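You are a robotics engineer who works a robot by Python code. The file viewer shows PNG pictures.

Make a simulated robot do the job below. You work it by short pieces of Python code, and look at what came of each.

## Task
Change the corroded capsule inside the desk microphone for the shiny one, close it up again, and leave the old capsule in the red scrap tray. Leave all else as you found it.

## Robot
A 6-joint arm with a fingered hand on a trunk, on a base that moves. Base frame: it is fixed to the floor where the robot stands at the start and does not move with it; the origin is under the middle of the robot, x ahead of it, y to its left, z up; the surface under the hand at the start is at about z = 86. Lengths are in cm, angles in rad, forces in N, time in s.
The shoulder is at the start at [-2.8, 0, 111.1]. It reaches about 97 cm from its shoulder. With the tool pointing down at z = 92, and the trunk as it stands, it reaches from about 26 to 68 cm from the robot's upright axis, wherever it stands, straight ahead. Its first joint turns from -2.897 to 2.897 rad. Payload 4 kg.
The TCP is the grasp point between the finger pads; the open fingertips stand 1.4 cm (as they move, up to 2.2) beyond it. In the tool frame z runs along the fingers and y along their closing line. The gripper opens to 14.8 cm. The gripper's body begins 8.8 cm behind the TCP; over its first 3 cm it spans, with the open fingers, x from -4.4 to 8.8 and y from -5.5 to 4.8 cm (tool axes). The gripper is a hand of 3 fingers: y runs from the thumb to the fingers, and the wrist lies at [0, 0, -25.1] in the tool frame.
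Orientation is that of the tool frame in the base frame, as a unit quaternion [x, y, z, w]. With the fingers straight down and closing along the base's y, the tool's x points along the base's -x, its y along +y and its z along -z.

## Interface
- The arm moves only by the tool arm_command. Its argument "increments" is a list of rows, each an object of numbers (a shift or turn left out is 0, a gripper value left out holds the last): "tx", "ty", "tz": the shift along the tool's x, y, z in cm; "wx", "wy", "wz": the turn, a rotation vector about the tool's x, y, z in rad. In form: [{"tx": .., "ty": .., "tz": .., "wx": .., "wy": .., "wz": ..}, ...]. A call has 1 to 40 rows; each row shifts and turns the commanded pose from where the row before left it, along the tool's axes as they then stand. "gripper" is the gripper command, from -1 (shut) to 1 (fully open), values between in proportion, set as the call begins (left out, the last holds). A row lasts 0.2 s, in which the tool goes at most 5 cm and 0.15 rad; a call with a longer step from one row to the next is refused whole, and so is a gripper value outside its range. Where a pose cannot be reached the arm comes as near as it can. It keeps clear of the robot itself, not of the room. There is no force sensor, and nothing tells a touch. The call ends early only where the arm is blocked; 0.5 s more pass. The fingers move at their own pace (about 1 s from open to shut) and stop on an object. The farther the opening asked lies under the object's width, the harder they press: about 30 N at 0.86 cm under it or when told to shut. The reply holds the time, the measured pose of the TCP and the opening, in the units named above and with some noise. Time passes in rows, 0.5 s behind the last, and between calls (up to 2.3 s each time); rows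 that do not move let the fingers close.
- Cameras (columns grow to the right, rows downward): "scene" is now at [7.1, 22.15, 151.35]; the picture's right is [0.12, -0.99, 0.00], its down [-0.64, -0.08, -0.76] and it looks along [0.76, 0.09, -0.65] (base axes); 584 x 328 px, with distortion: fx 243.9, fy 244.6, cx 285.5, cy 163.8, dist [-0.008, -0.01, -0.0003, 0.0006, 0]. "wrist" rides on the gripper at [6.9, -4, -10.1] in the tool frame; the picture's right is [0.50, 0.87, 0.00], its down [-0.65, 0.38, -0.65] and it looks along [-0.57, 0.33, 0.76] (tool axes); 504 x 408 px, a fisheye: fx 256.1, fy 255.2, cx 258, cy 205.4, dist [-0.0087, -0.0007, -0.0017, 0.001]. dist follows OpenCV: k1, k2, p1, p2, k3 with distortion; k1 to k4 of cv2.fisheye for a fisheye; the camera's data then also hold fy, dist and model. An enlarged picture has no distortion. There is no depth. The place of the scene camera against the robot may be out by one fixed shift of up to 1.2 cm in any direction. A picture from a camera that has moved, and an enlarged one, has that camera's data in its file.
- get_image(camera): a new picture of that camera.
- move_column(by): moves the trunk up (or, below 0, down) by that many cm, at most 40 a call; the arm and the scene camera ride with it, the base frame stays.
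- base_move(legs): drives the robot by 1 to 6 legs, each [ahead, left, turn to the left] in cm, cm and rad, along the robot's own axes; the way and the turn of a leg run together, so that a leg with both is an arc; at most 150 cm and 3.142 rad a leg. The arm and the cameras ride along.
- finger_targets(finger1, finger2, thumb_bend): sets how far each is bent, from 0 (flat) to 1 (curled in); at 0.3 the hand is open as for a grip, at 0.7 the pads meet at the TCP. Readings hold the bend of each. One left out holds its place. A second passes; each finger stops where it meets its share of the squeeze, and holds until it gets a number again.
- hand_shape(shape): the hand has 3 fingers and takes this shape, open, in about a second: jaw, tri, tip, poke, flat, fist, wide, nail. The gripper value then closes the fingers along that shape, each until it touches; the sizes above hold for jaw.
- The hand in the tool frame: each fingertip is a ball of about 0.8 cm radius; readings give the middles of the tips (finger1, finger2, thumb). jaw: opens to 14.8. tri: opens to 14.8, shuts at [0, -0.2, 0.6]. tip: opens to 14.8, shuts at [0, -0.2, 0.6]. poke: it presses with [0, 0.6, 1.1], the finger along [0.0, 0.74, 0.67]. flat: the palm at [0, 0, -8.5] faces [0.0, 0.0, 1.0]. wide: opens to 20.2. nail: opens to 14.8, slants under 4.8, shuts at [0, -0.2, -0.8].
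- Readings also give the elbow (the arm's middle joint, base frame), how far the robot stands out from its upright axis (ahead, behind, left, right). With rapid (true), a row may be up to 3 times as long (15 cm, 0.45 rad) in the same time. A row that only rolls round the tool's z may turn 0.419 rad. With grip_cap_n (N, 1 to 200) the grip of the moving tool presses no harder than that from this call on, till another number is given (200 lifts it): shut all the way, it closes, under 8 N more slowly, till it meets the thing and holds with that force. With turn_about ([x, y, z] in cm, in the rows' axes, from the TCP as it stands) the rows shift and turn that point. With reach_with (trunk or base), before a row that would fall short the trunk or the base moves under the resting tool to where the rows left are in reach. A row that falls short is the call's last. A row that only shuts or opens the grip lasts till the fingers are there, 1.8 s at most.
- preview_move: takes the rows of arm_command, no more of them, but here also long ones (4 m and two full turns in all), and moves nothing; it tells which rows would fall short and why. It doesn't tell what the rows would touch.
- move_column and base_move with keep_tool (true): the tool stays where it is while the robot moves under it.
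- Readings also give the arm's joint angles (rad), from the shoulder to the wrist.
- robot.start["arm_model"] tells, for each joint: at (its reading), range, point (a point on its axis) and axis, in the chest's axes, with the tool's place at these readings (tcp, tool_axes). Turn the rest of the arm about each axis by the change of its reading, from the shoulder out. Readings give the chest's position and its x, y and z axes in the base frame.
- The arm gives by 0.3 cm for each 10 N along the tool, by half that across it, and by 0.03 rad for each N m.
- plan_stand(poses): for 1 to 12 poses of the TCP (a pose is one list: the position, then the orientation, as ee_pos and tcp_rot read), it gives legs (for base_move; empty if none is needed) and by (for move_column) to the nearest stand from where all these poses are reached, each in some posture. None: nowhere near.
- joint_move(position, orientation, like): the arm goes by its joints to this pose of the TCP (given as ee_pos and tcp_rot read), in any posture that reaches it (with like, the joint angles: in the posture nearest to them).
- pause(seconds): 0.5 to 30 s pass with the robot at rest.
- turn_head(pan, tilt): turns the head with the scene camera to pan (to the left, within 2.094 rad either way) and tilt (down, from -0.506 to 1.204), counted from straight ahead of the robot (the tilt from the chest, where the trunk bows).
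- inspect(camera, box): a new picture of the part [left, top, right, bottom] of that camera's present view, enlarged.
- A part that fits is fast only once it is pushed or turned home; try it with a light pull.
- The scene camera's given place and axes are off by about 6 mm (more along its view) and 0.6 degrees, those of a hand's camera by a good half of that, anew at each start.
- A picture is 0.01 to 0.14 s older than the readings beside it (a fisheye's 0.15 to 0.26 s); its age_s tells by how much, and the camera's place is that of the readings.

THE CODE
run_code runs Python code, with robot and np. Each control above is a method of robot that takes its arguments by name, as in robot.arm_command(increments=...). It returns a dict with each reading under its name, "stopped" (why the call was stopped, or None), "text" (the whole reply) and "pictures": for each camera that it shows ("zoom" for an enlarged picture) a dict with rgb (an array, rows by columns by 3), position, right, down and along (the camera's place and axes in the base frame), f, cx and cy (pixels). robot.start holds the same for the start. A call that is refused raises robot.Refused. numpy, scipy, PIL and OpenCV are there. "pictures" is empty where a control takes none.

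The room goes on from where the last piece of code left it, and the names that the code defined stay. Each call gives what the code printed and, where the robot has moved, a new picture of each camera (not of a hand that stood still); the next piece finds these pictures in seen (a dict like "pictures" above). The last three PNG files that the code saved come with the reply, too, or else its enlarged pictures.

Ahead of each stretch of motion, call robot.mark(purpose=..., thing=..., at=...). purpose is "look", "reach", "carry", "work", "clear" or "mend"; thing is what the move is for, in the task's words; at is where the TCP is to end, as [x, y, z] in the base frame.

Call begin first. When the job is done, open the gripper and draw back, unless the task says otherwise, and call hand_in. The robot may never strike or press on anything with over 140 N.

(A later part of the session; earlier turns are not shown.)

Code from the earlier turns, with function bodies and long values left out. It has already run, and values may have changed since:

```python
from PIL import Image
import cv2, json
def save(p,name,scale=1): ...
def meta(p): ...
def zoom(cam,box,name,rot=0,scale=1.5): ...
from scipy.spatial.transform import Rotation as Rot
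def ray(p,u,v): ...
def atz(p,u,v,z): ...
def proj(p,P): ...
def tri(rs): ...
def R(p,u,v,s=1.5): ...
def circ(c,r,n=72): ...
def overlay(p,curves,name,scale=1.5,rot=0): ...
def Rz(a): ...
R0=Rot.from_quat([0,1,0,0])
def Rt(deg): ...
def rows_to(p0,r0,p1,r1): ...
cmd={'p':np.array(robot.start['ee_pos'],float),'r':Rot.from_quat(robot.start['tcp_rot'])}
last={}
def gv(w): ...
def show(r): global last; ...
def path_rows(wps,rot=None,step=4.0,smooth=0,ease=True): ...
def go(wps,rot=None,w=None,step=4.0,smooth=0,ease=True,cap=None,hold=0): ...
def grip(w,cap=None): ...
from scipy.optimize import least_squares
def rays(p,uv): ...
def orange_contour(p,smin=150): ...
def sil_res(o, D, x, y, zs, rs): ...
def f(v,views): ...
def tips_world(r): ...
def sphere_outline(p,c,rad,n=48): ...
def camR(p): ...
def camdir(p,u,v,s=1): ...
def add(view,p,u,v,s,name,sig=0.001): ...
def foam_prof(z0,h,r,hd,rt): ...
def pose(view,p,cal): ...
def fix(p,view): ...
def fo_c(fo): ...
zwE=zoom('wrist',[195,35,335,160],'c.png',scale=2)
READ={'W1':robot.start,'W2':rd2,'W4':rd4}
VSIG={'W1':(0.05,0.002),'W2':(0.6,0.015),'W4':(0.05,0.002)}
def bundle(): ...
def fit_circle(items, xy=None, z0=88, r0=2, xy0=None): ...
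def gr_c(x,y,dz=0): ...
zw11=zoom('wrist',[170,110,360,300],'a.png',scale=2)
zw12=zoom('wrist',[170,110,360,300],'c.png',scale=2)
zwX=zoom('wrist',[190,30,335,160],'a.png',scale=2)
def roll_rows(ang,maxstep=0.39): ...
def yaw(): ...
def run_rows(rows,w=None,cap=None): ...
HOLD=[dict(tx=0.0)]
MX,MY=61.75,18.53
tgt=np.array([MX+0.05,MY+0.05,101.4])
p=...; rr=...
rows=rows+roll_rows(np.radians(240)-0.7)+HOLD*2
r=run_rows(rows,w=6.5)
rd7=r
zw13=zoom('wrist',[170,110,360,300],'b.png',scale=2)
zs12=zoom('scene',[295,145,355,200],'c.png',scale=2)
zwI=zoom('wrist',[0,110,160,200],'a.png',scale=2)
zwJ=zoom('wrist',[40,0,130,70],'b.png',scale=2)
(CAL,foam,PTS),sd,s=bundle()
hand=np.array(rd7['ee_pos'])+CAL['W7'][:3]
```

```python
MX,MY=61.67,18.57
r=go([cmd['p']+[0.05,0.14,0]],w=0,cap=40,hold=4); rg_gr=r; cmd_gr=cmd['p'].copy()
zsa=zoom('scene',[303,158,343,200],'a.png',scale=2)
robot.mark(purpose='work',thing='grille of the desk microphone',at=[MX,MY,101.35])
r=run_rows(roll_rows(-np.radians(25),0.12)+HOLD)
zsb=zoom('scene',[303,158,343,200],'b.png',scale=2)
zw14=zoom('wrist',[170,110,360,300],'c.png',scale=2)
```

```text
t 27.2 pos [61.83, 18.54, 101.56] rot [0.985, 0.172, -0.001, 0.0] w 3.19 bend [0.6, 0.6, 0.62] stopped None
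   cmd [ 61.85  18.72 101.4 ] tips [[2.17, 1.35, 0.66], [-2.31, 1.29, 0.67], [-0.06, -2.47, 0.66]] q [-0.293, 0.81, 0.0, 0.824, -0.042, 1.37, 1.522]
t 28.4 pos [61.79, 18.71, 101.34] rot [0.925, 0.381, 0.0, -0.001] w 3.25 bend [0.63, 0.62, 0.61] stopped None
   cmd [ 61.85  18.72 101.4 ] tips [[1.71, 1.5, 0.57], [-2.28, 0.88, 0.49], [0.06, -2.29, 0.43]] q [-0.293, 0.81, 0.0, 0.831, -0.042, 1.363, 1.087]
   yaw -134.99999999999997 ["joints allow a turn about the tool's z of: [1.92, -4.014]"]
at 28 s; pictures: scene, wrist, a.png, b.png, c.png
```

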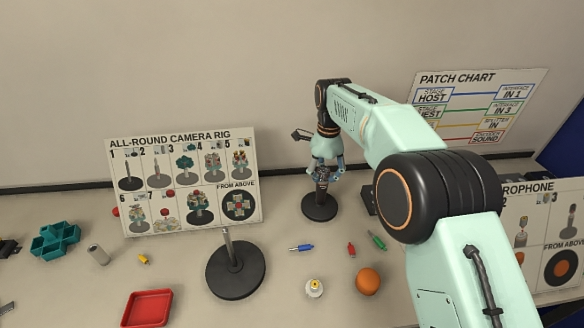

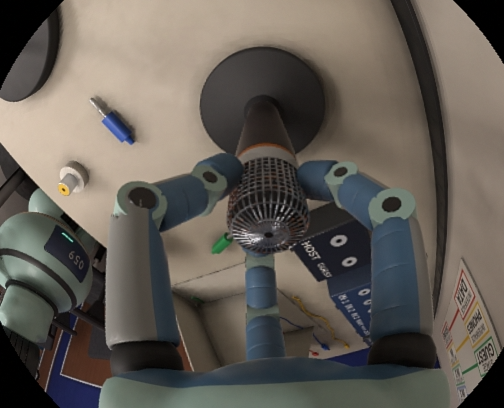

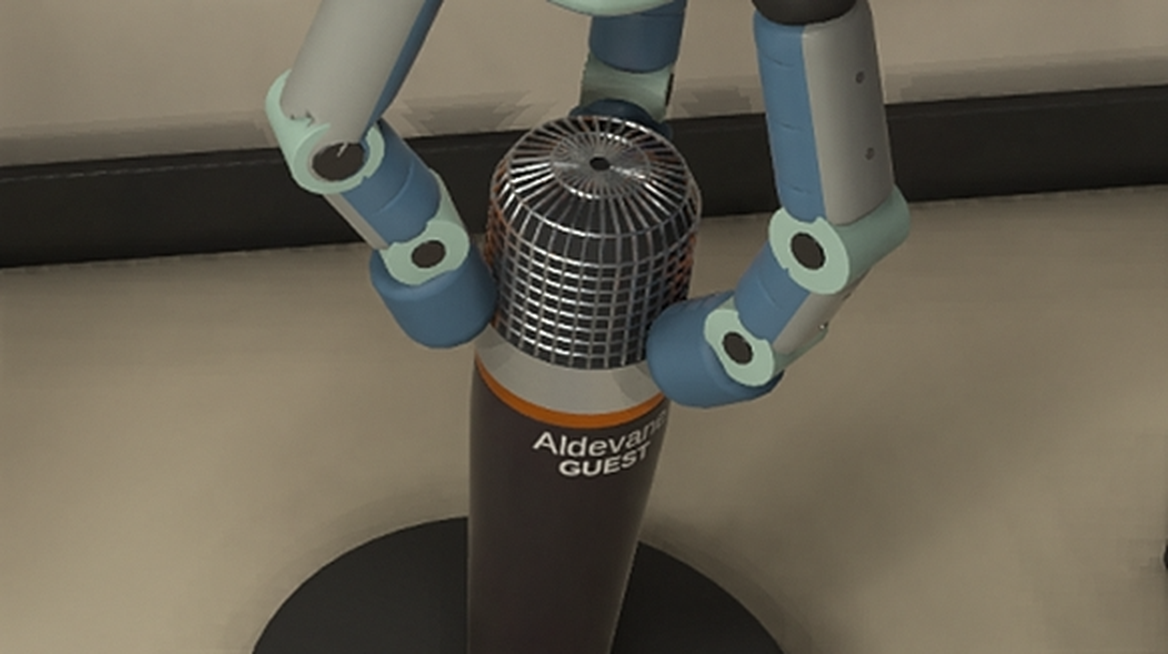

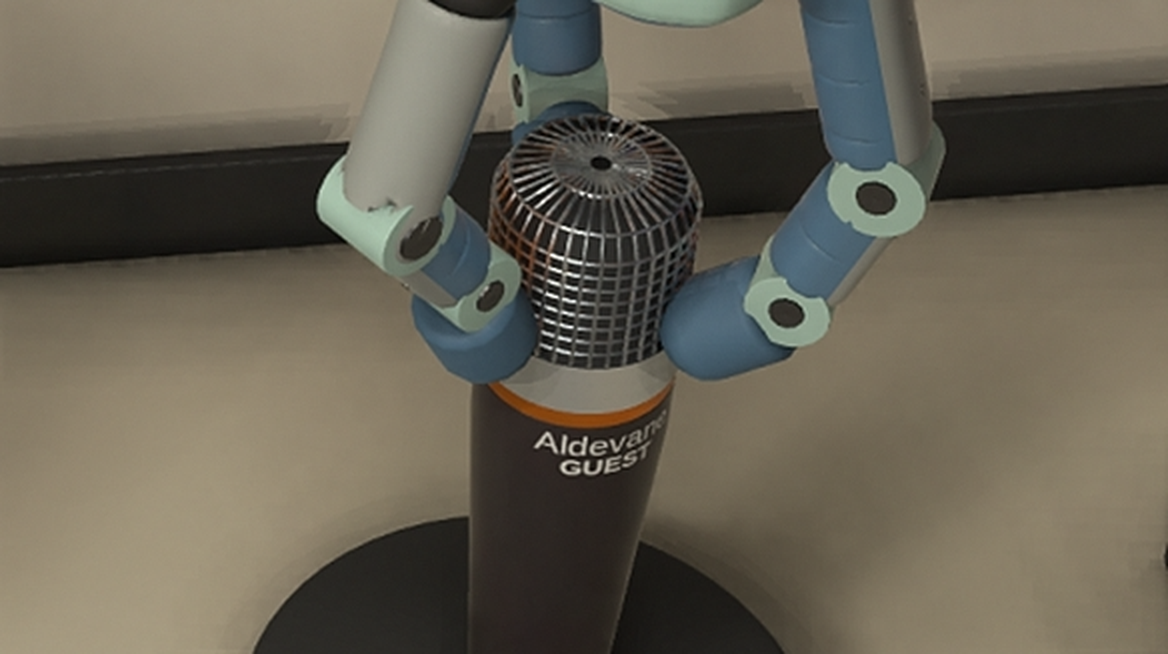

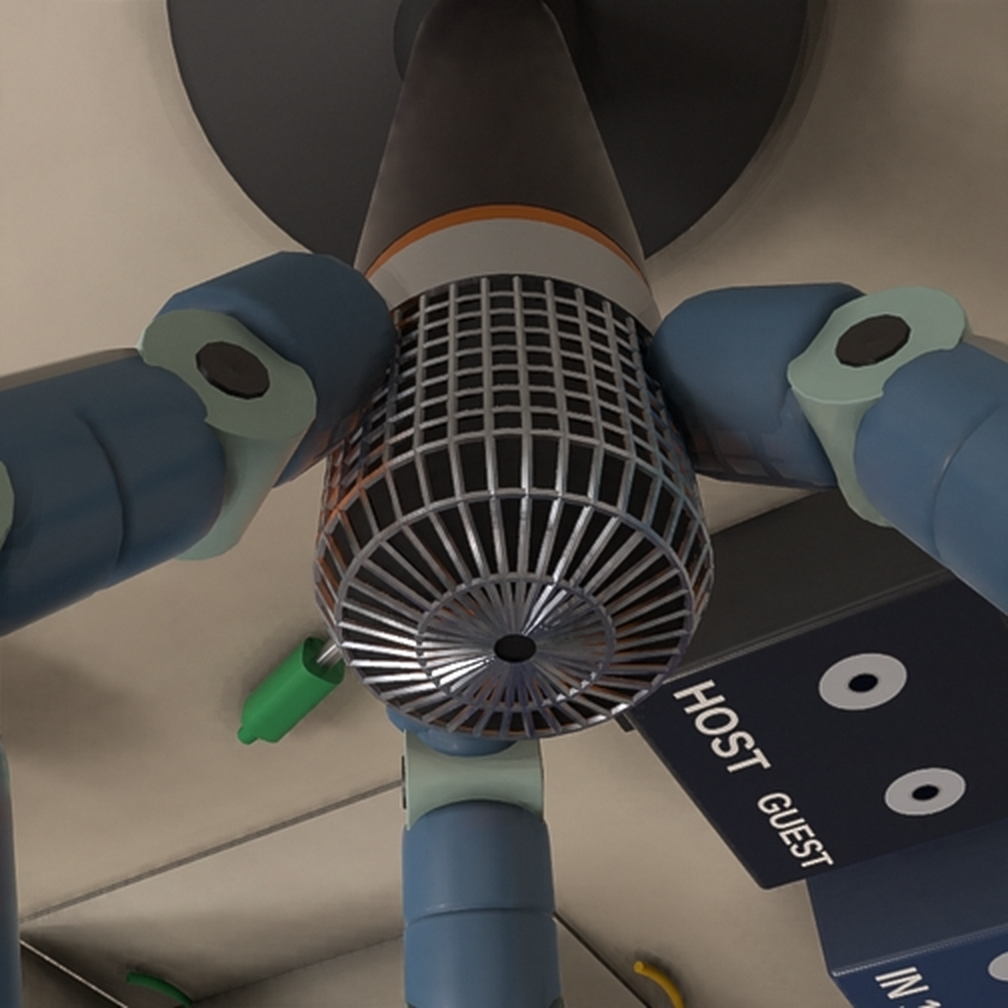

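```python
def unwrap(q,x,y,r,z0,z1,a0=120,a1=240,n=960,m=160):
    A=np.radians(np.linspace(a0,a1,n)); Z=np.linspace(z1,z0,m)
    P=np.stack([x+r*np.cos(A)[None,:]+0*Z[:,None],y+r*np.sin(A)[None,:]+0*Z[:,None],Z[:,None]+0*A[None,:]],-1).reshape(-1,3)
    uv=proj(q,P).reshape(m,n,2).astype(np.float32)
    return cv2.remap(np.asarray(q['rgb']).astype(np.uint8),uv[...,0],uv[...,1],cv2.INTER_CUBIC)
ims=[unwrap(fix(z,'S'),MX,MY,1.97,97,103.4,m=300) for z in (zs12,zsa,zsb)]
Image.fromarray(np.vstack(ims)).save('a.png')
```

```text
at 28 s; pictures: a.png
```

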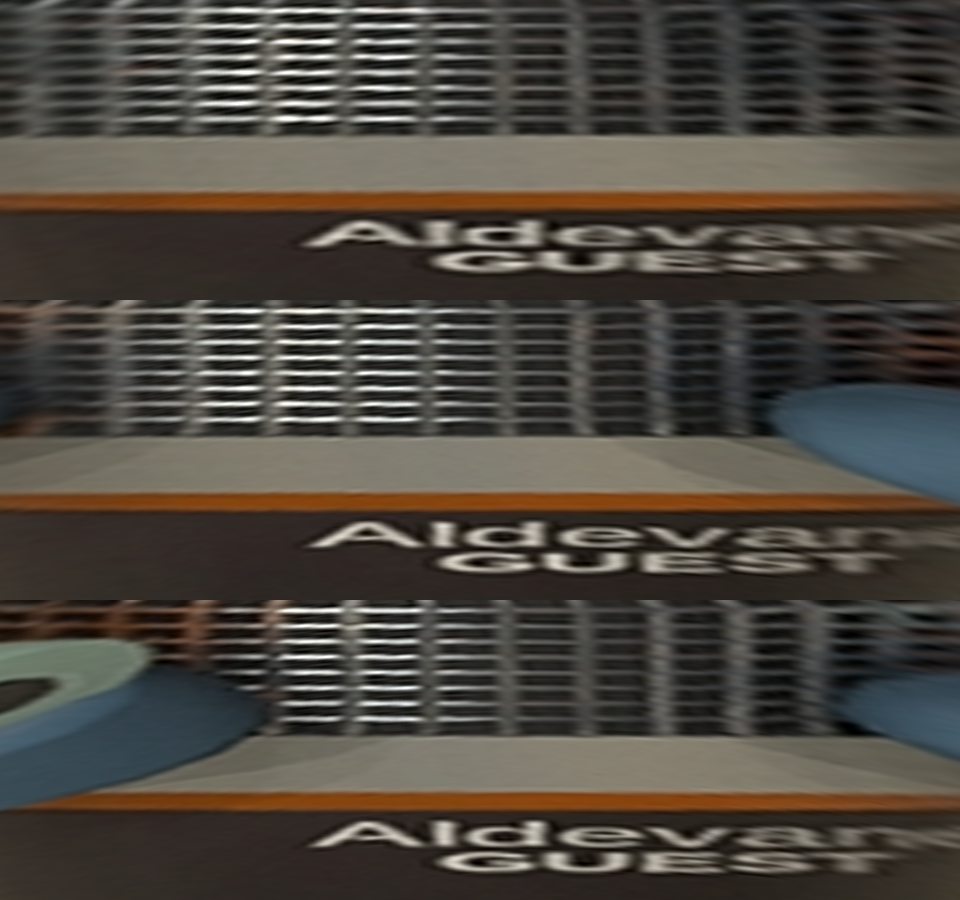

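```python
r=run_rows(roll_rows(-np.radians(35),0.15)+HOLD)
zsc=zoom('scene',[303,158,343,200],'b.png',scale=2)
zw15=zoom('wrist',[170,110,360,300],'c.png',scale=2)
ims=[unwrap(fix(z,'S'),MX,MY,1.97,97,103.4,m=300) for z in (zsa,zsb,zsc)]
Image.fromarray(np.vstack(ims)).save('a.png')
```

```text
t 29.9 pos [61.75, 18.44, 101.18] rot [0.765, 0.644, -0.001, -0.004] w 3.27 bend [0.62, 0.63, 0.61] stopped None
   cmd [ 61.85  18.72 101.4 ] tips [[2.21, 0.79, 0.57], [-1.72, 1.65, 0.5], [0.06, -2.29, 0.43]] q [-0.291, 0.808, 0.0, 0.833, -0.04, 1.367, 0.468]
   yaw -99.99999999999994 ["joints allow a turn about the tool's z of: [2.443, -3.491]"]
at 30 s; pictures: scene, wrist, b.png, c.png, a.png
```

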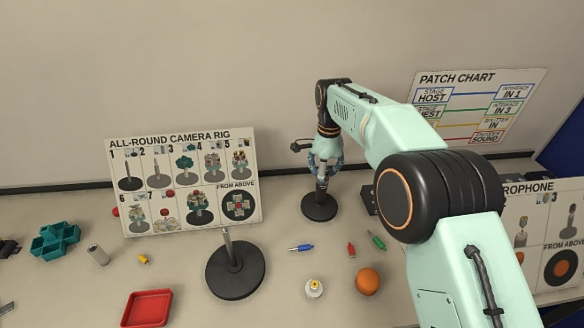

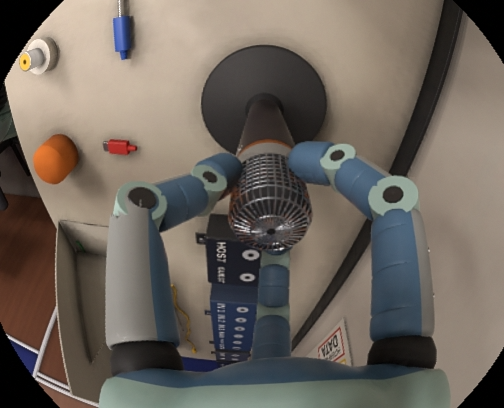

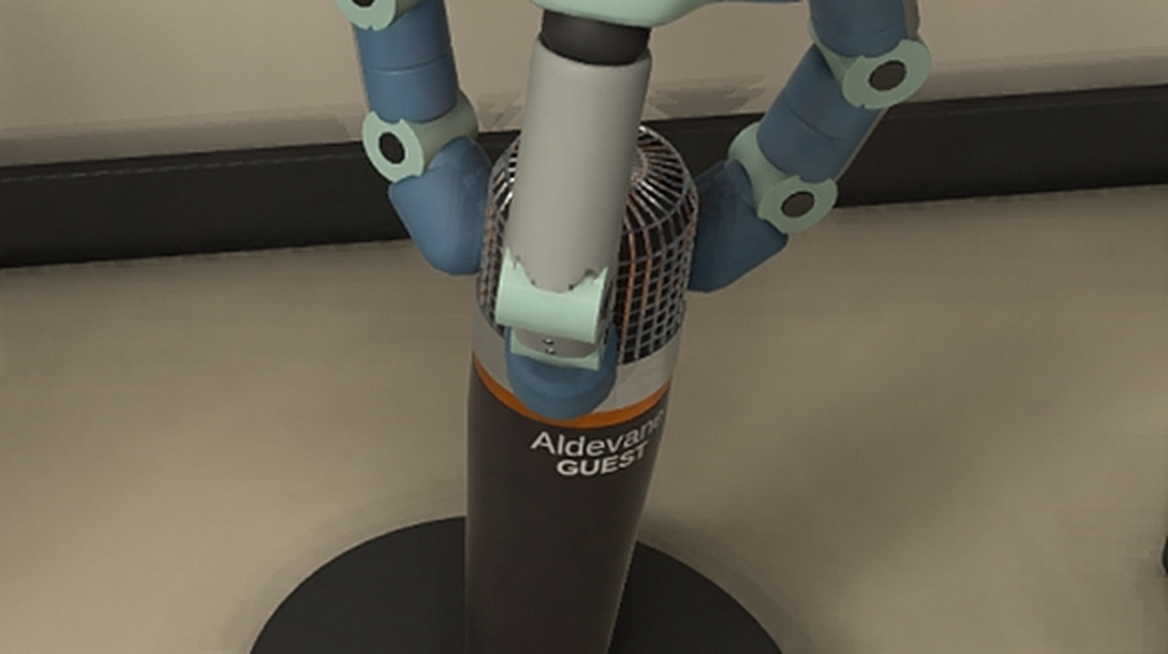

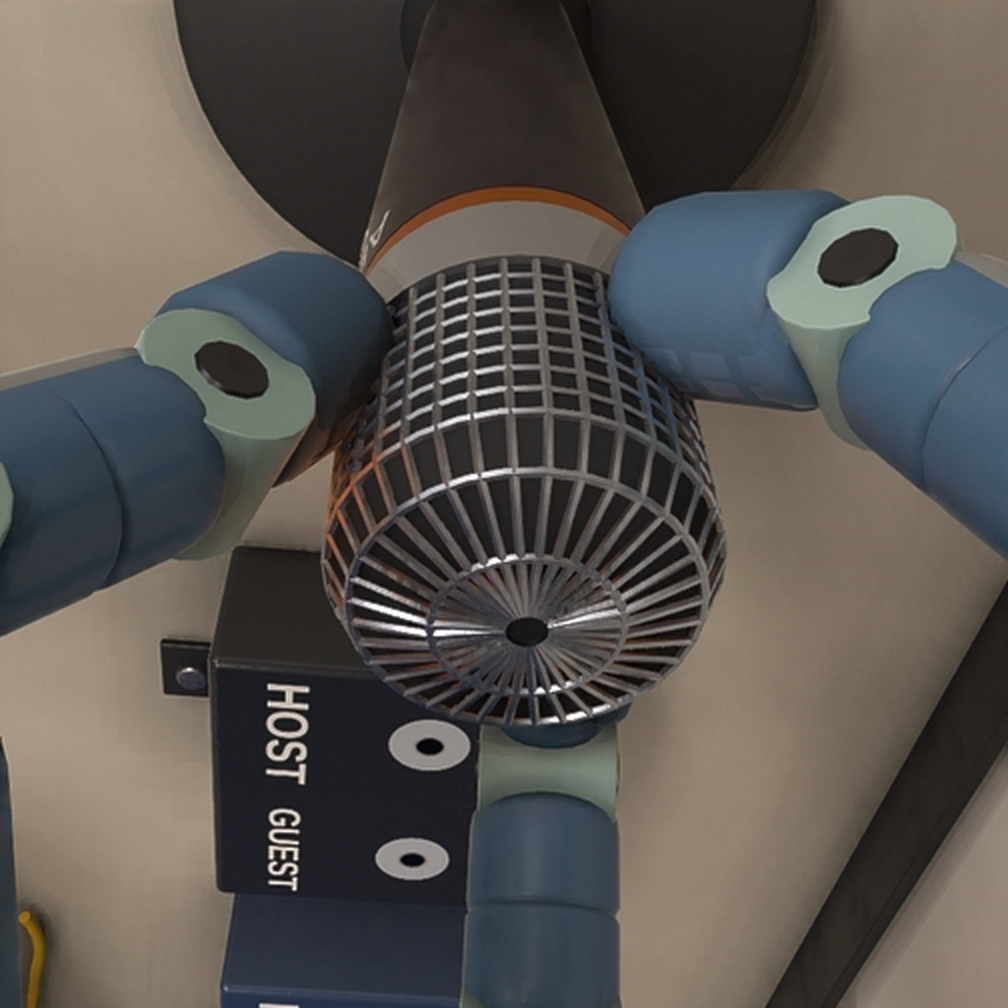

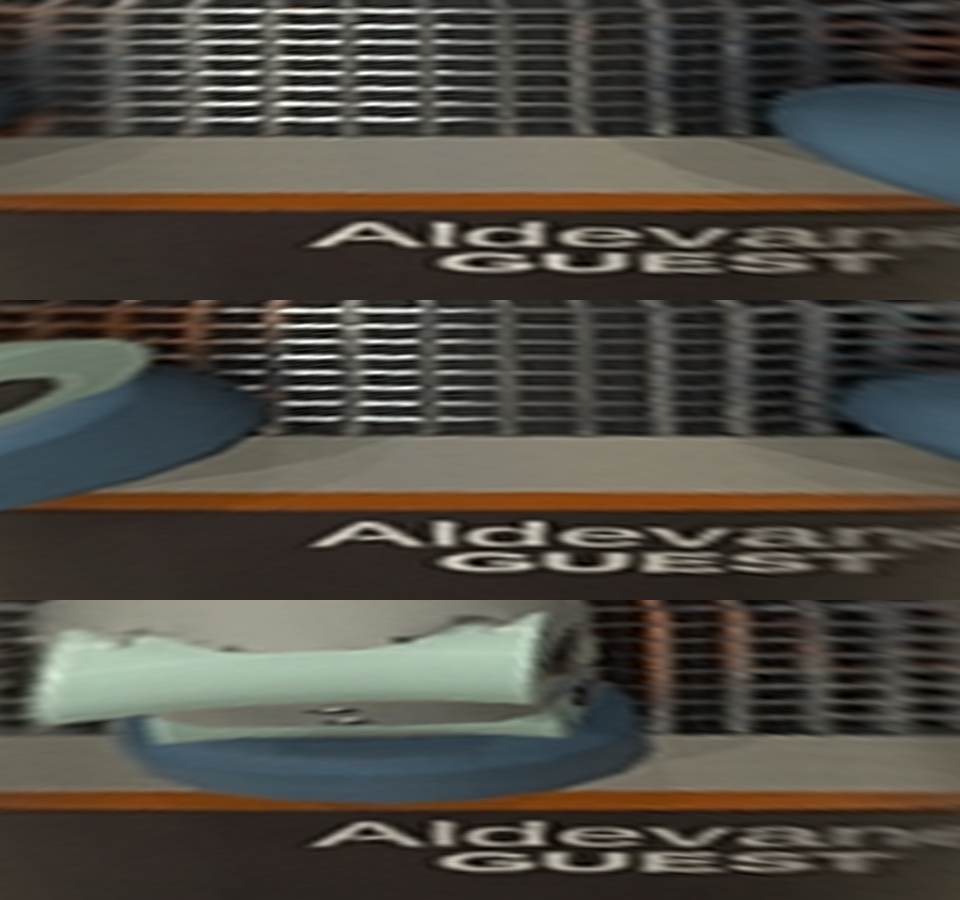

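```python
T=tips_world(last); print(T, np.linalg.norm(T[:,:2]-[MX,MY],axis=1))
q=fix(zw15,'Wn'); overlay(q,gr_c(MX,MY)+[sphere_outline(q,t,0.8) for t in T],'a.png',2)
q=fix(zsc,'S'); overlay(q,gr_c(MX,MY)+[sphere_outline(q,t,0.8) for t in T],'b.png',2)
zoom('wrist',[205,135,335,215],'c.png',scale=2)
print(last['text'])
```

```text
[[ 62.901  20.486 100.612]
 [ 63.079  16.466 100.662]
 [ 59.501  18.892 100.767]] [2.277 2.532 2.193]
time: 29.9
ee_pos: [61.75, 18.44, 101.18]
tcp_rot: [0.765, 0.644, -0.001, -0.004]
grip_width: 3.27
shape: jaw
bend: [0.62, 0.63, 0.61]
fingertips: [[2.21, 0.79, 0.57], [-1.72, 1.65, 0.5], [0.06, -2.29, 0.43]]
joint angles: [-0.291, 0.808, 0.0, 0.833, -0.04, 1.367, 0.468]
elbow: [28.54, 8.25, 129.84]
joints allow a turn about the tool's z of: [2.443, -3.491]
trunk travel left (down, up): [-26.1, 5.5]
robot x, y, heading: [-0.12, 0.39, 0.001]
stands out: [66.7, 28.7, 32.9, 26.0]
chest position: [-5.81, -0.13, 111.58]
chest axes: [[0.9894, 0.0001, -0.1453], [0.0, 1.0, 0.0004], [0.1453, -0.0004, 0.9894]]
head pan, tilt: [0.117, 0.702]
at 30 s; pictures: a.png, b.png, c.png
```

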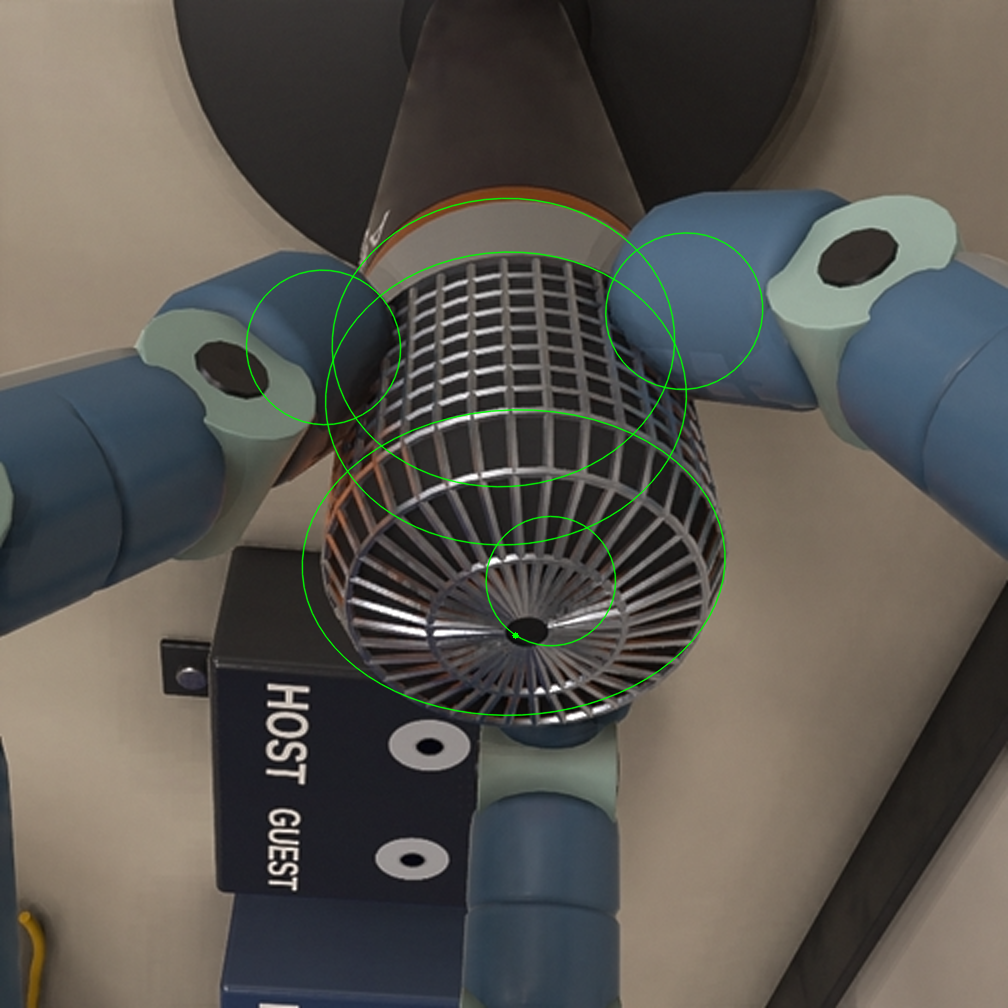

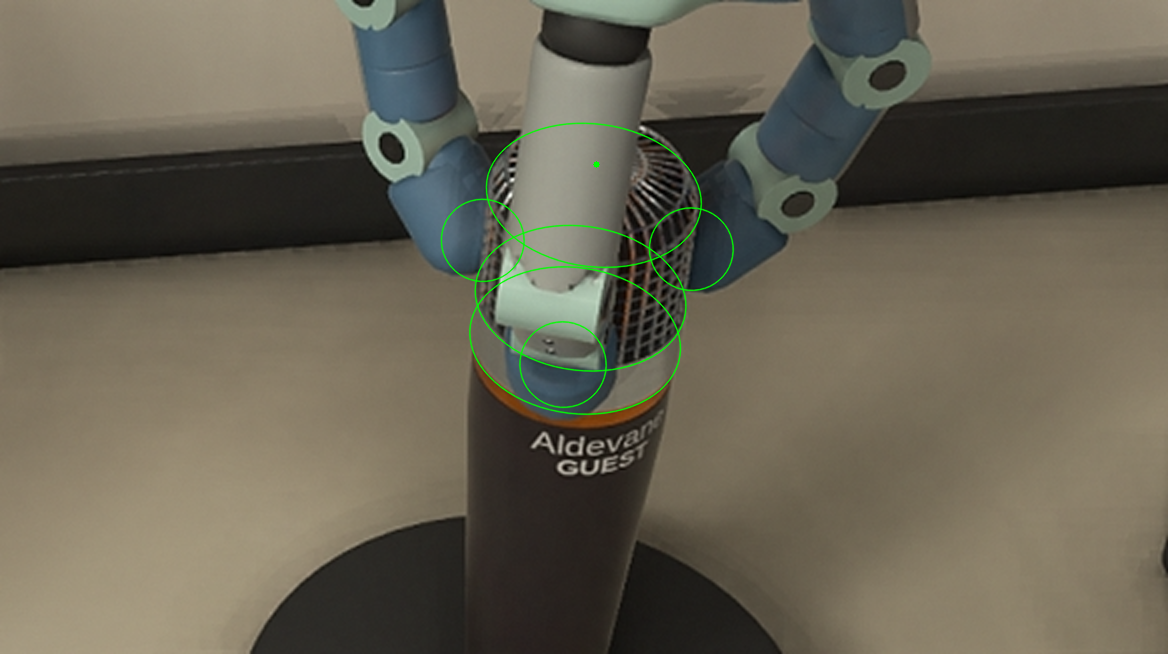

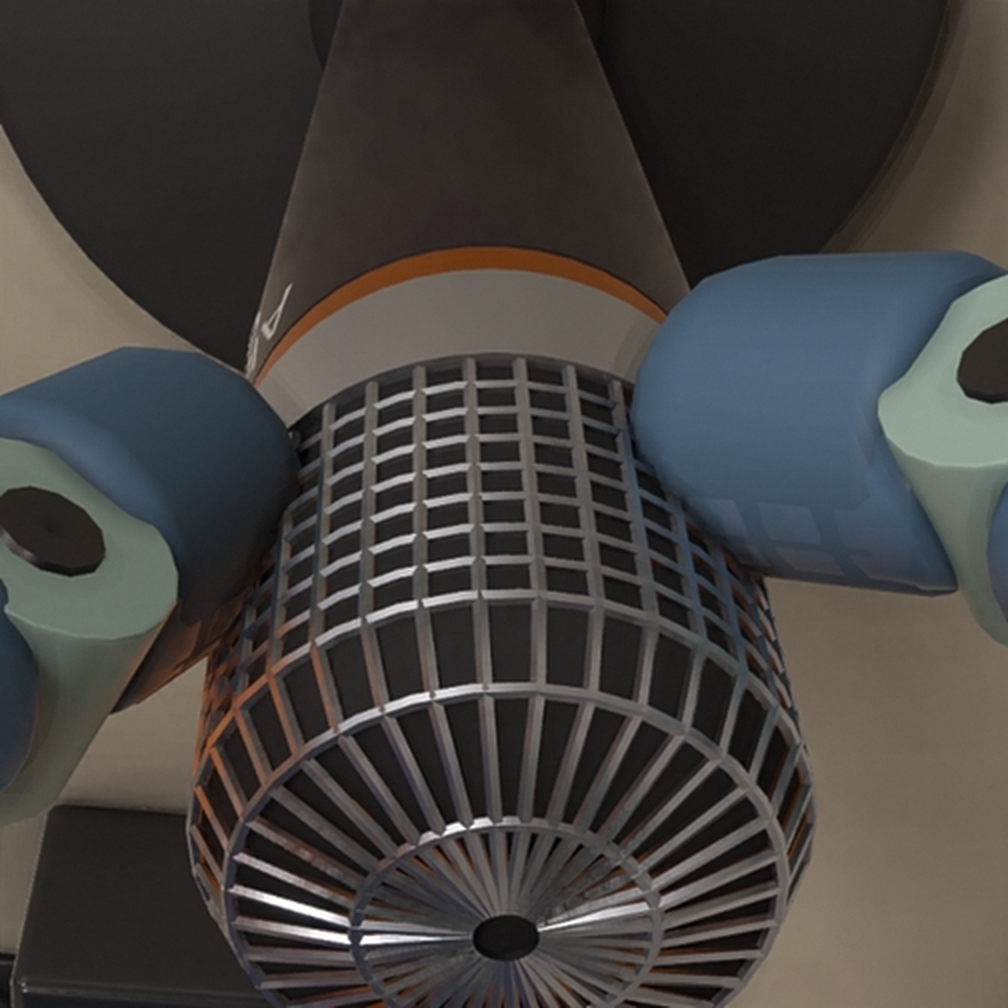

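```python
qE=fix(zwE,'W4'); 
pE=[(884,575),(120,575),(200,823),(313,920),(735,885),(830,770),(150,735),(870,660)]
print(fit_circle([(qE,pE,2)],xy=PTS['gdot'][:2],z0=87.5,r0=6))
rB=fit_circle([(qE,pE,2)],xy=PTS['gdot'][:2],z0=87.5,r0=6)[0]
def edge_pts(p,c,r,angs,half=0.5):
    g=cv2.GaussianBlur(np.asarray(p['rgb']).astype(np.float32).mean(2),(0,0),0.7); out=[]
    for a in np.radians(angs):
        rr=np.linspace(r-half,r+half,101); P=np.array(c)+np.stack([rr*np.cos(a),rr*np.sin(a),0*rr],1)
        uv=proj(p,P).astype(np.float32)
        v=cv2.remap(g,uv[None,:,0],uv[None,:,1],cv2.INTER_LINEAR)[0]
        k=np.argmax(np.abs(np.gradient(cv2.GaussianBlur(v[None],(0,0),1.5)[0]))); out.append(uv[k])
    return np.array(out)
angs=np.r_[np.arange(20,75,6),np.arange(145,260,6)]
def fitz(p,pts,r):
    rs=[ray(p,u,v) for u,v in pts]
    s=least_squares(lambda x:[np.linalg.norm((o+d*(x[2]-o[2])/d[2])[:2]-x[:2])-r for o,d in rs],[61.4,18.6,87.5],loss='soft_l1',f_scale=0.03); return s.x,np.std(s.fun)
e=edge_pts(qE,(*PTS['gdot'][:2],rB[0]),rB[1],angs); print('rest',fitz(qE,e,rB[1]))
qX=fix(zwX,'Wn'); e2=edge_pts(qX,(61.6,18.6,rB[0]+0.4),rB[1],angs,0.7); print('pull',fitz(qX,e2,rB[1]))
im=np.asarray(zwX['rgb']).astype(np.uint8).copy()
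for u,v in e2: cv2.circle(im,(int(round(u)),int(round(v))),1,(0,255,0),-1)
Image.fromarray(im).resize((1008,1008)).save('a.png')
```

```text
(array([87.704,  6.136]), np.float64(0.0319187054743076))
rest (array([61.384, 18.579, 87.812]), np.float64(0.09578903450578534))
pull (array([61.882, 18.566, 88.889]), np.float64(0.006811587898514424))
at 30 s; pictures: a.png
```

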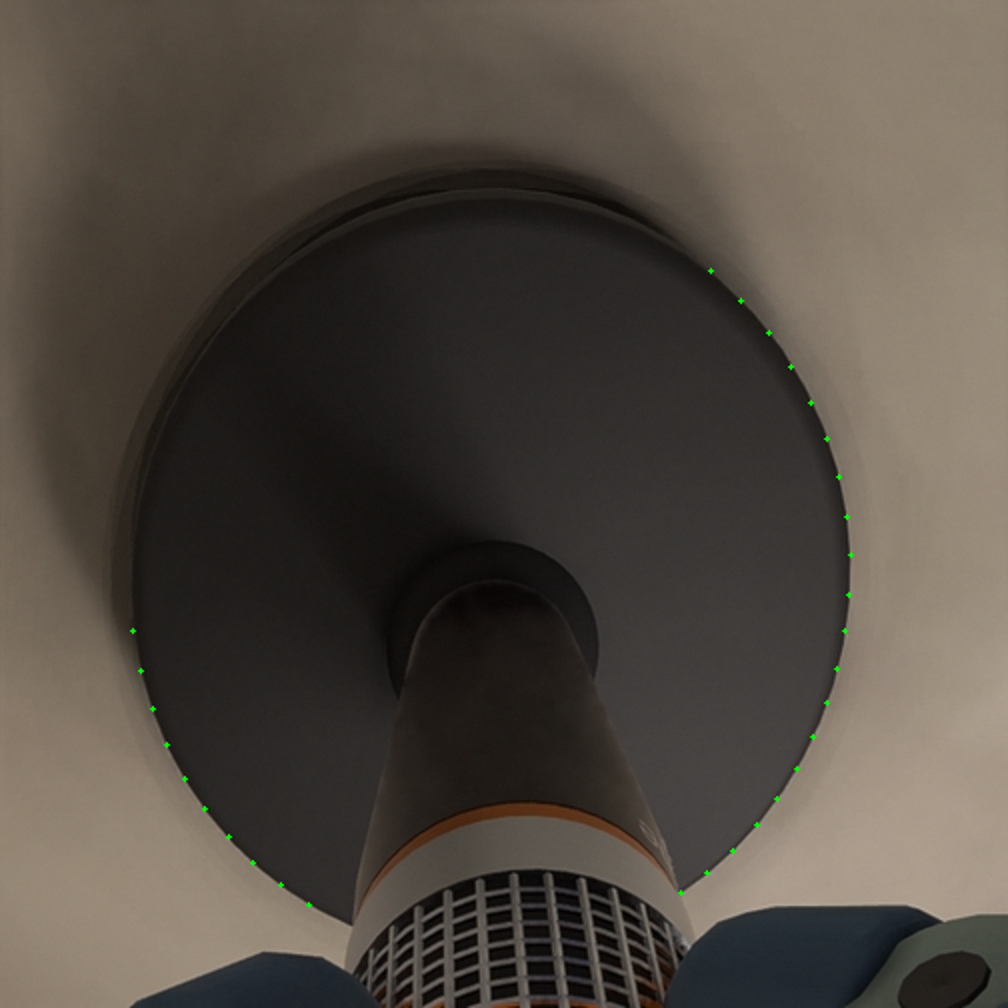

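```python
q11=fix(zw11,'Wn'); q12=fix(zw12,'Wn')
print(meta(q11),meta(q12),sep='\n')
def warp_plane(qa,qb,z):
    H,Wd=qa['rgb'].shape[:2]; uu,vv=np.meshgrid(np.arange(Wd),np.arange(H))
    D=rays(qa,np.stack([uu.ravel(),vv.ravel()],1)); o=qa['position']; P=o+D*((z-o[2])/D[:,2])[:,None]
    uv=proj(qb,P).reshape(H,Wd,2).astype(np.float32)
    return cv2.remap(np.asarray(qb['rgb']).astype(np.float32),uv[...,0],uv[...,1],cv2.INTER_LINEAR)
A=np.asarray(zw11['rgb']).astype(np.float32)
regs={'rig':(slice(335,490),slice(335,500),87.8),'card':(slice(290,320),slice(90,165),86.4),'micbaseL':(slice(20,105),slice(85,150),87.7),'micbaseR':(slice(20,105),slice(335,400),87.7)}
for n,(sv,su,z) in regs.items():
    best=[]
    for dz in np.arange(0.4,2.4,0.1):
        for dx in (0,0.15,0.3):
            qb=dict(q11); qb['rgb']=zw12['rgb']; qb['position']=q11['position']+[dx,0,dz]
            B=warp_plane(q11,qb,z); best.append((np.std((A-B)[sv,su].mean(2)),dz,dx))
    print(n,np.array(min(best)))
```

```text
{'position': array([ 64.592,  11.078, 112.485]), 'right': array([-0.942, -0.334,  0.007]), 'down': array([-0.248,  0.712,  0.657]), 'along': array([-0.224,  0.617, -0.754]), 'f': 606.7, 'cx': 231.3, 'cy': 252.9, 'age_s': 0.228}
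{'position': array([ 64.91 ,  11.029, 114.449]), 'right': array([-0.942, -0.334,  0.001]), 'down': array([-0.253,  0.714,  0.653]), 'along': array([-0.219,  0.616, -0.757]), 'f': 606.7, 'cx': 231.3, 'cy': 252.9, 'age_s': 0.235}
rig [6.445 1.5   0.3  ]
card [4.955 1.5   0.3  ]
micbaseL [4.676 0.8   0.   ]
micbaseR [3.77 1.2  0.  ]
at 30 s; pictures: none, as the robot has not moved
```

```python
zoom('scene',[155,203,180,228],'a.png',scale=2)
zoom('scene',[118,148,175,190],'b.png',scale=2)
zoom('scene',[215,218,240,243],'c.png',scale=2)
```

```text
at 30 s; pictures: a.png, b.png, c.png
```

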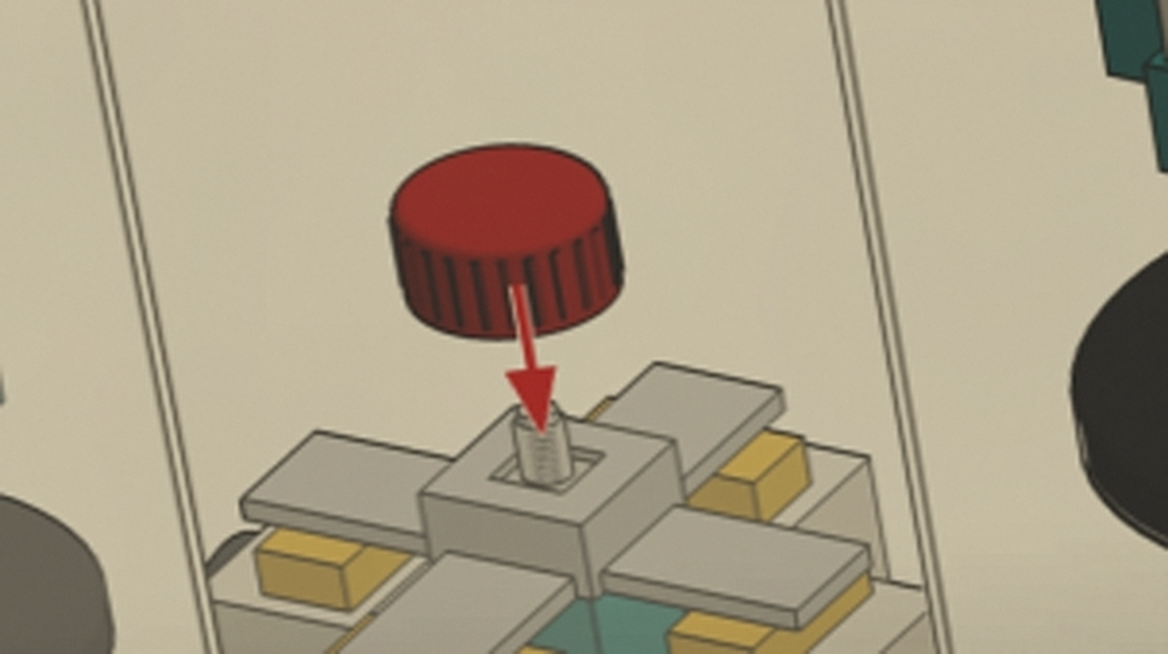

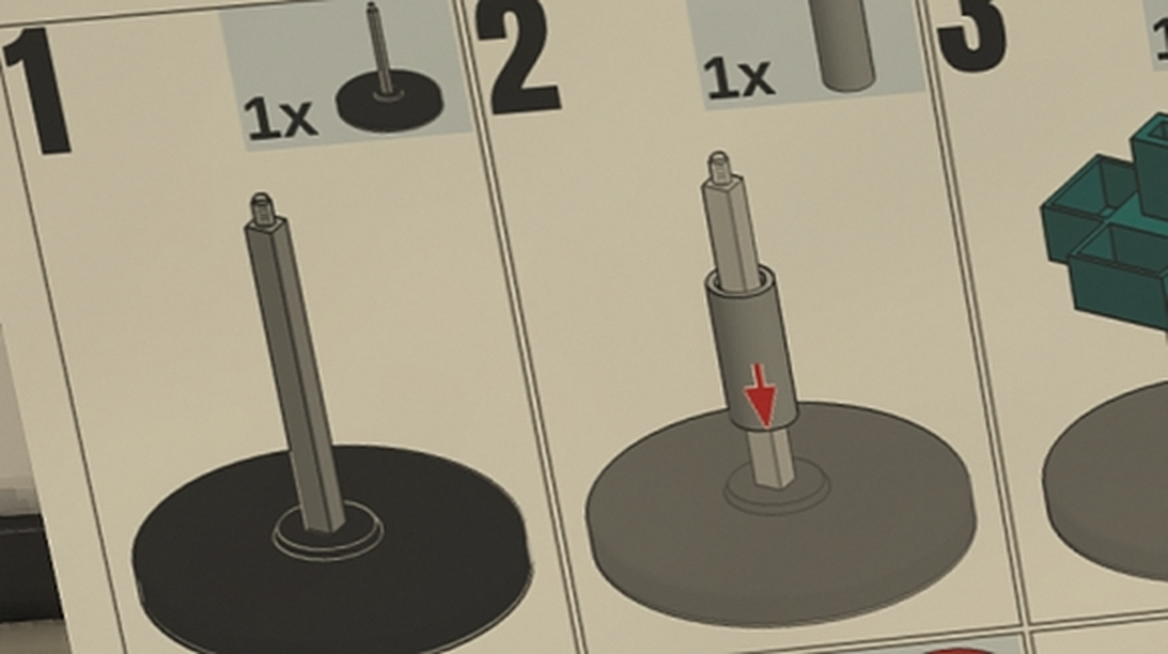

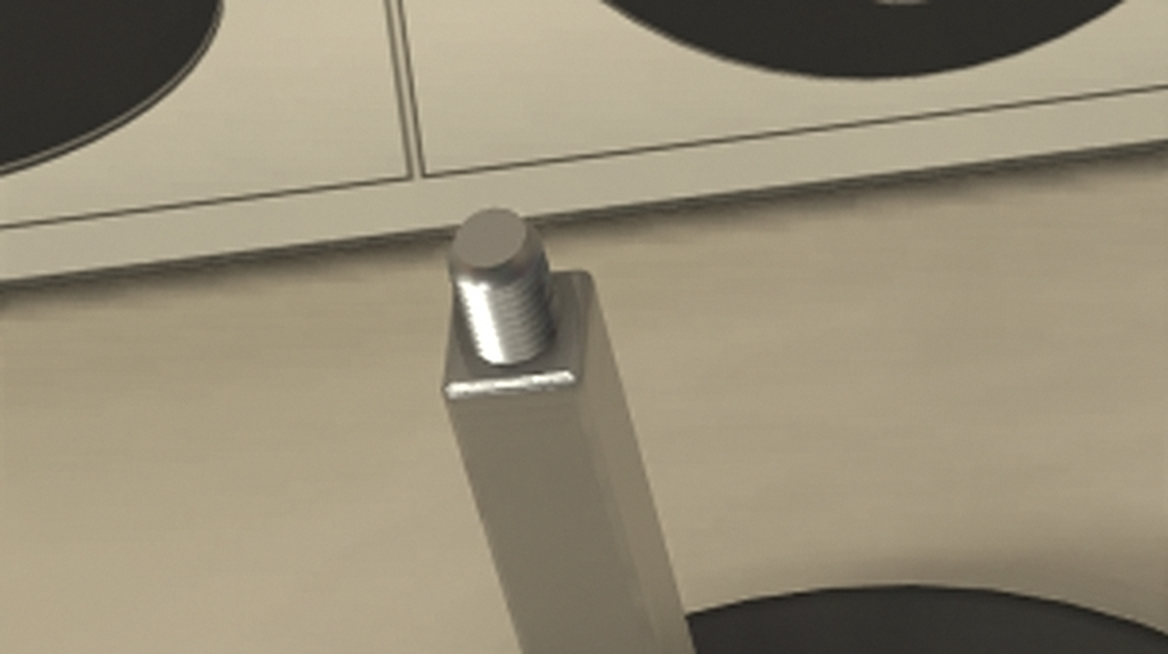

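```python
robot.mark(purpose='mend',thing='grille of the desk microphone',at=[MX,MY,101.9])
r=go([cmd['p']+[-0.08,0,0.5]],w=5.2,cap=200,hold=1)
r=grip(0); r0=r
zsa=zoom('scene',[303,158,343,200],'b.png',scale=2); zwa=zoom('wrist',[170,110,360,300],'c.png',scale=2)
robot.mark(purpose='work',thing='grille of the desk microphone',at=[MX,MY,101.9])
r=run_rows(roll_rows(-np.radians(45),0.4)+HOLD)
zsb=zoom('scene',[303,158,343,200],'b.png',scale=2)
zwb=zoom('wrist',[170,110,360,300],'c.png',scale=2)
ims=[unwrap(fix(z,'S'),MX,MY,1.97,97,103.4,m=300) for z in (zsc,zsa,zsb)]
Image.fromarray(np.vstack(ims)).save('a.png')
```

```text
t 30.8 pos [61.66, 18.72, 102.07] rot [0.766, 0.643, 0.0, -0.002] w 5.13 bend [0.57, 0.57, 0.56] stopped None
   cmd [ 61.77  18.72 101.9 ] tips [[2.99, 1.4, 0.56], [-2.77, 1.83, 0.45], [0.06, -3.23, 0.64]] q [-0.295, 0.801, 0.0, 0.827, -0.04, 1.375, 0.473]
t 32.8 pos [61.56, 18.76, 101.89] rot [0.766, 0.643, -0.001, -0.003] w 3.38 bend [0.63, 0.6, 0.62] stopped None
   cmd [ 61.77  18.72 101.9 ] tips [[1.89, 1.13, 0.5], [-2.38, 1.36, 0.52], [-0.06, -2.14, 0.49]] q [-0.297, 0.805, 0.0, 0.82, -0.04, 1.381, 0.475]
t 33.7 pos [61.68, 18.71, 101.82] rot [0.462, 0.887, -0.002, -0.002] w 3.3 bend [0.63, 0.61, 0.62] stopped None
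   cmd [ 61.77  18.72 101.9 ] tips [[1.89, 1.13, 0.5], [-2.33, 1.16, 0.5], [-0.06, -2.14, 0.49]] q [-0.297, 0.808, 0.0, 0.813, -0.045, 1.388, -0.307]
   yaw -54.99999999999994 ["joints allow a turn about the tool's z of: [3.316, -2.618]"]
at 34 s; pictures: scene, wrist, b.png, c.png, a.png
```

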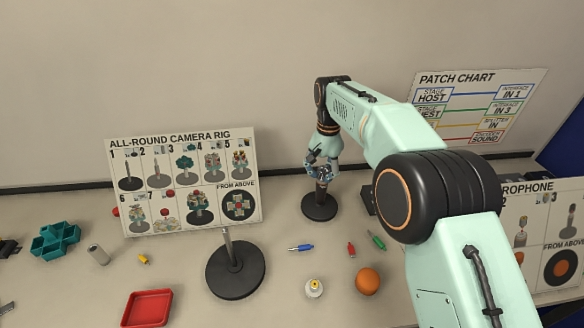

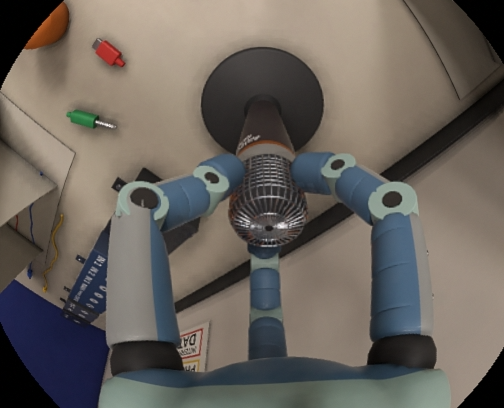

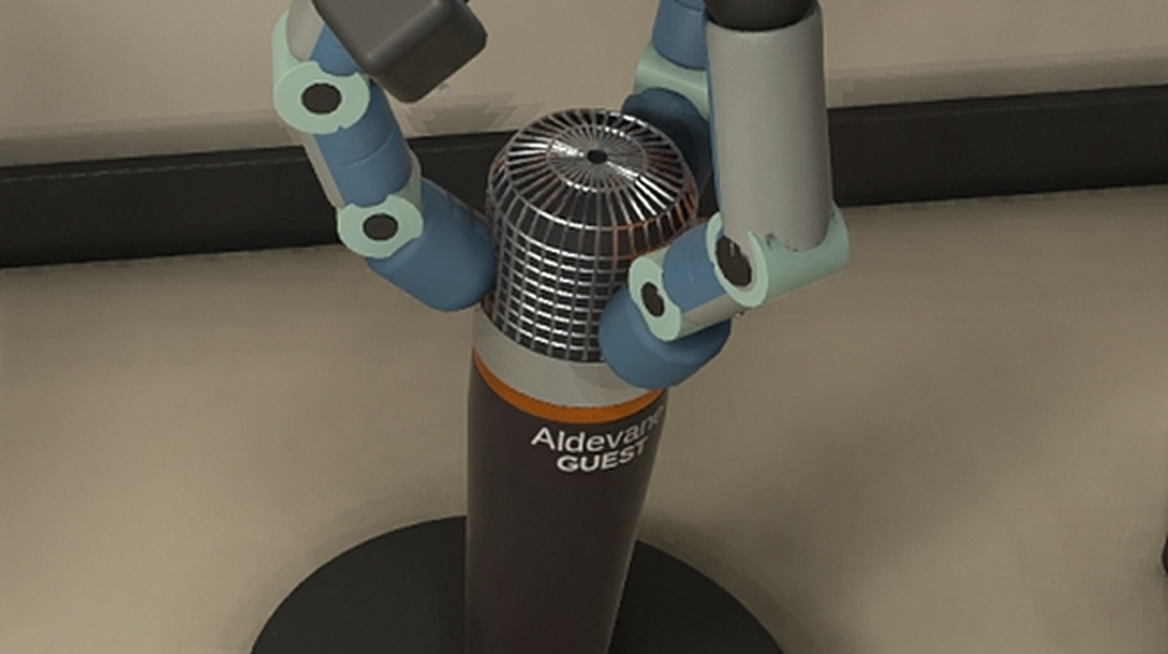

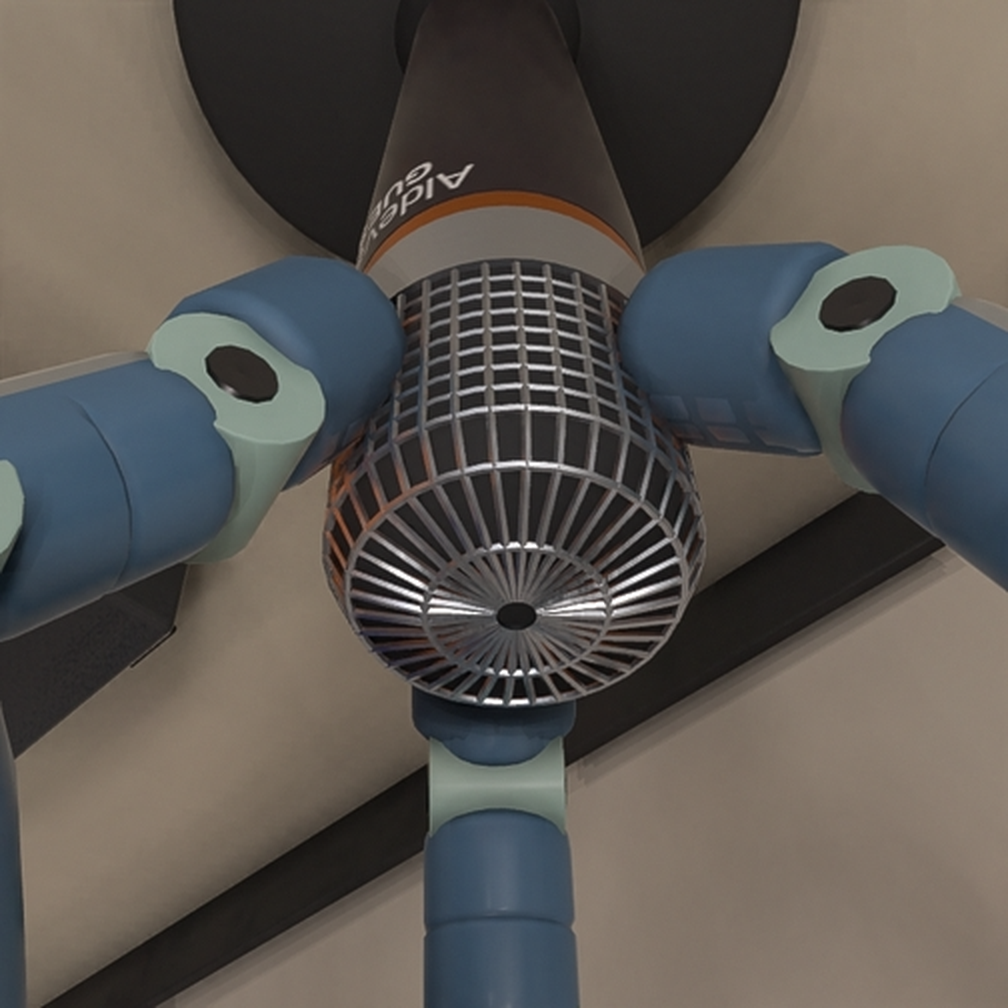

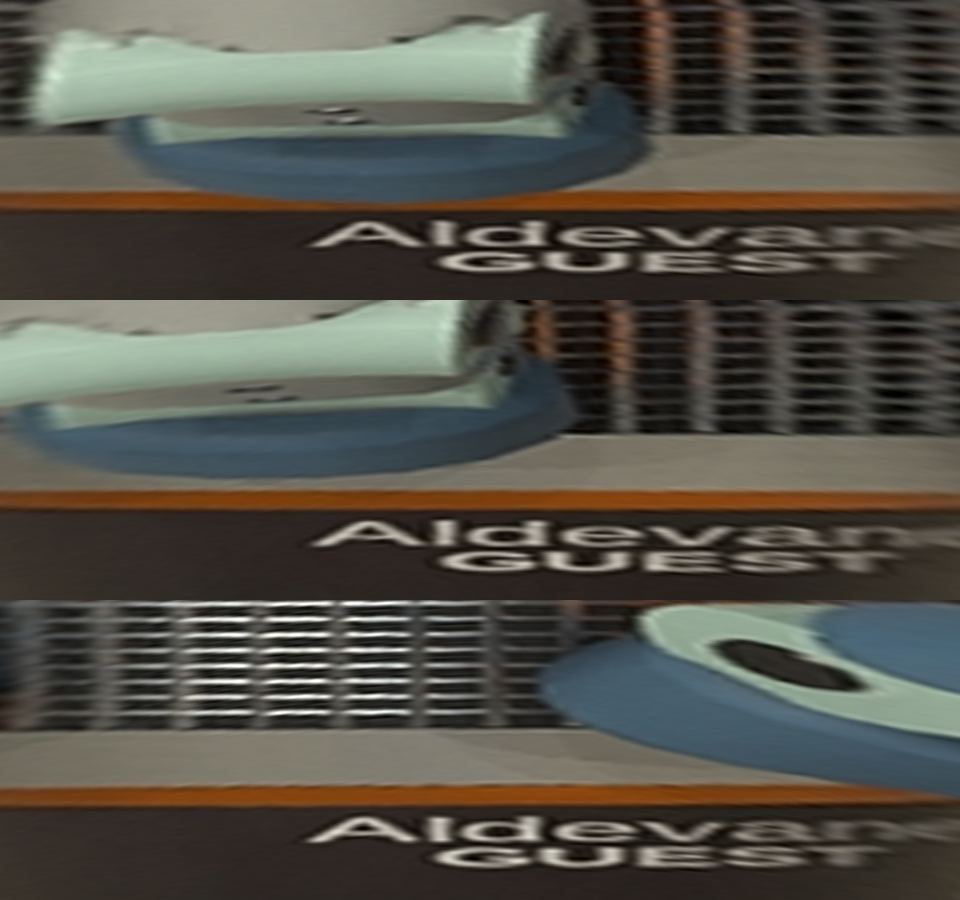

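```python
zs_seam=zoom('scene',[312,176,332,190],'a.png',scale=2)
zw_seam=zoom('wrist',[235,130,300,175],'b.png',scale=2)
def prof(z,view,az,cx,cy):
    u=unwrap(fix(z,view),cx,cy,2.03,98.4,101.0,a0=az-8,a1=az+8,n=40,m=261).astype(float).mean(1)
    Z=np.linspace(101.0,98.4,261); o=u[:,0]-u[:,2]; g=u.mean(1)
    k=np.argmax(o); h=(o[k]+np.median(o))/2; idx=np.where(o>h)[0]
    i0=np.argmax(np.gradient(cv2.GaussianBlur(g[None],(0,0),2)[0])[:idx[0]-20][20:])+20
    return np.array([Z[i0],Z[idx[0]],Z[idx[-1]]])
for n,z,az in (('before',zw13,50),('25',zw14,75),('60',zw15,110),('regrip',zwa,110),('105',zwb,155),('105z',zw_seam,155)):
    v=prof(z,'Wn',az,MX,MY); print(n,v,v[0]-v[2],v[1]-v[2])
```

```text
before [100.74  99.57  99.28] 1.4599999999999937 0.29000000000000625
25 [100.62  99.44  99.14] 1.480000000000004 0.29999999999999716
60 [100.59  99.41  99.09] 1.5 0.3199999999999932
regrip [100.73  99.55  99.23] 1.5 0.3199999999999932
105 [100.37  99.92  99.58] 0.7900000000000063 0.3400000000000034
105z [100.47  99.93  99.59] 0.8799999999999955 0.3400000000000034
at 34 s; pictures: a.png, b.png
```

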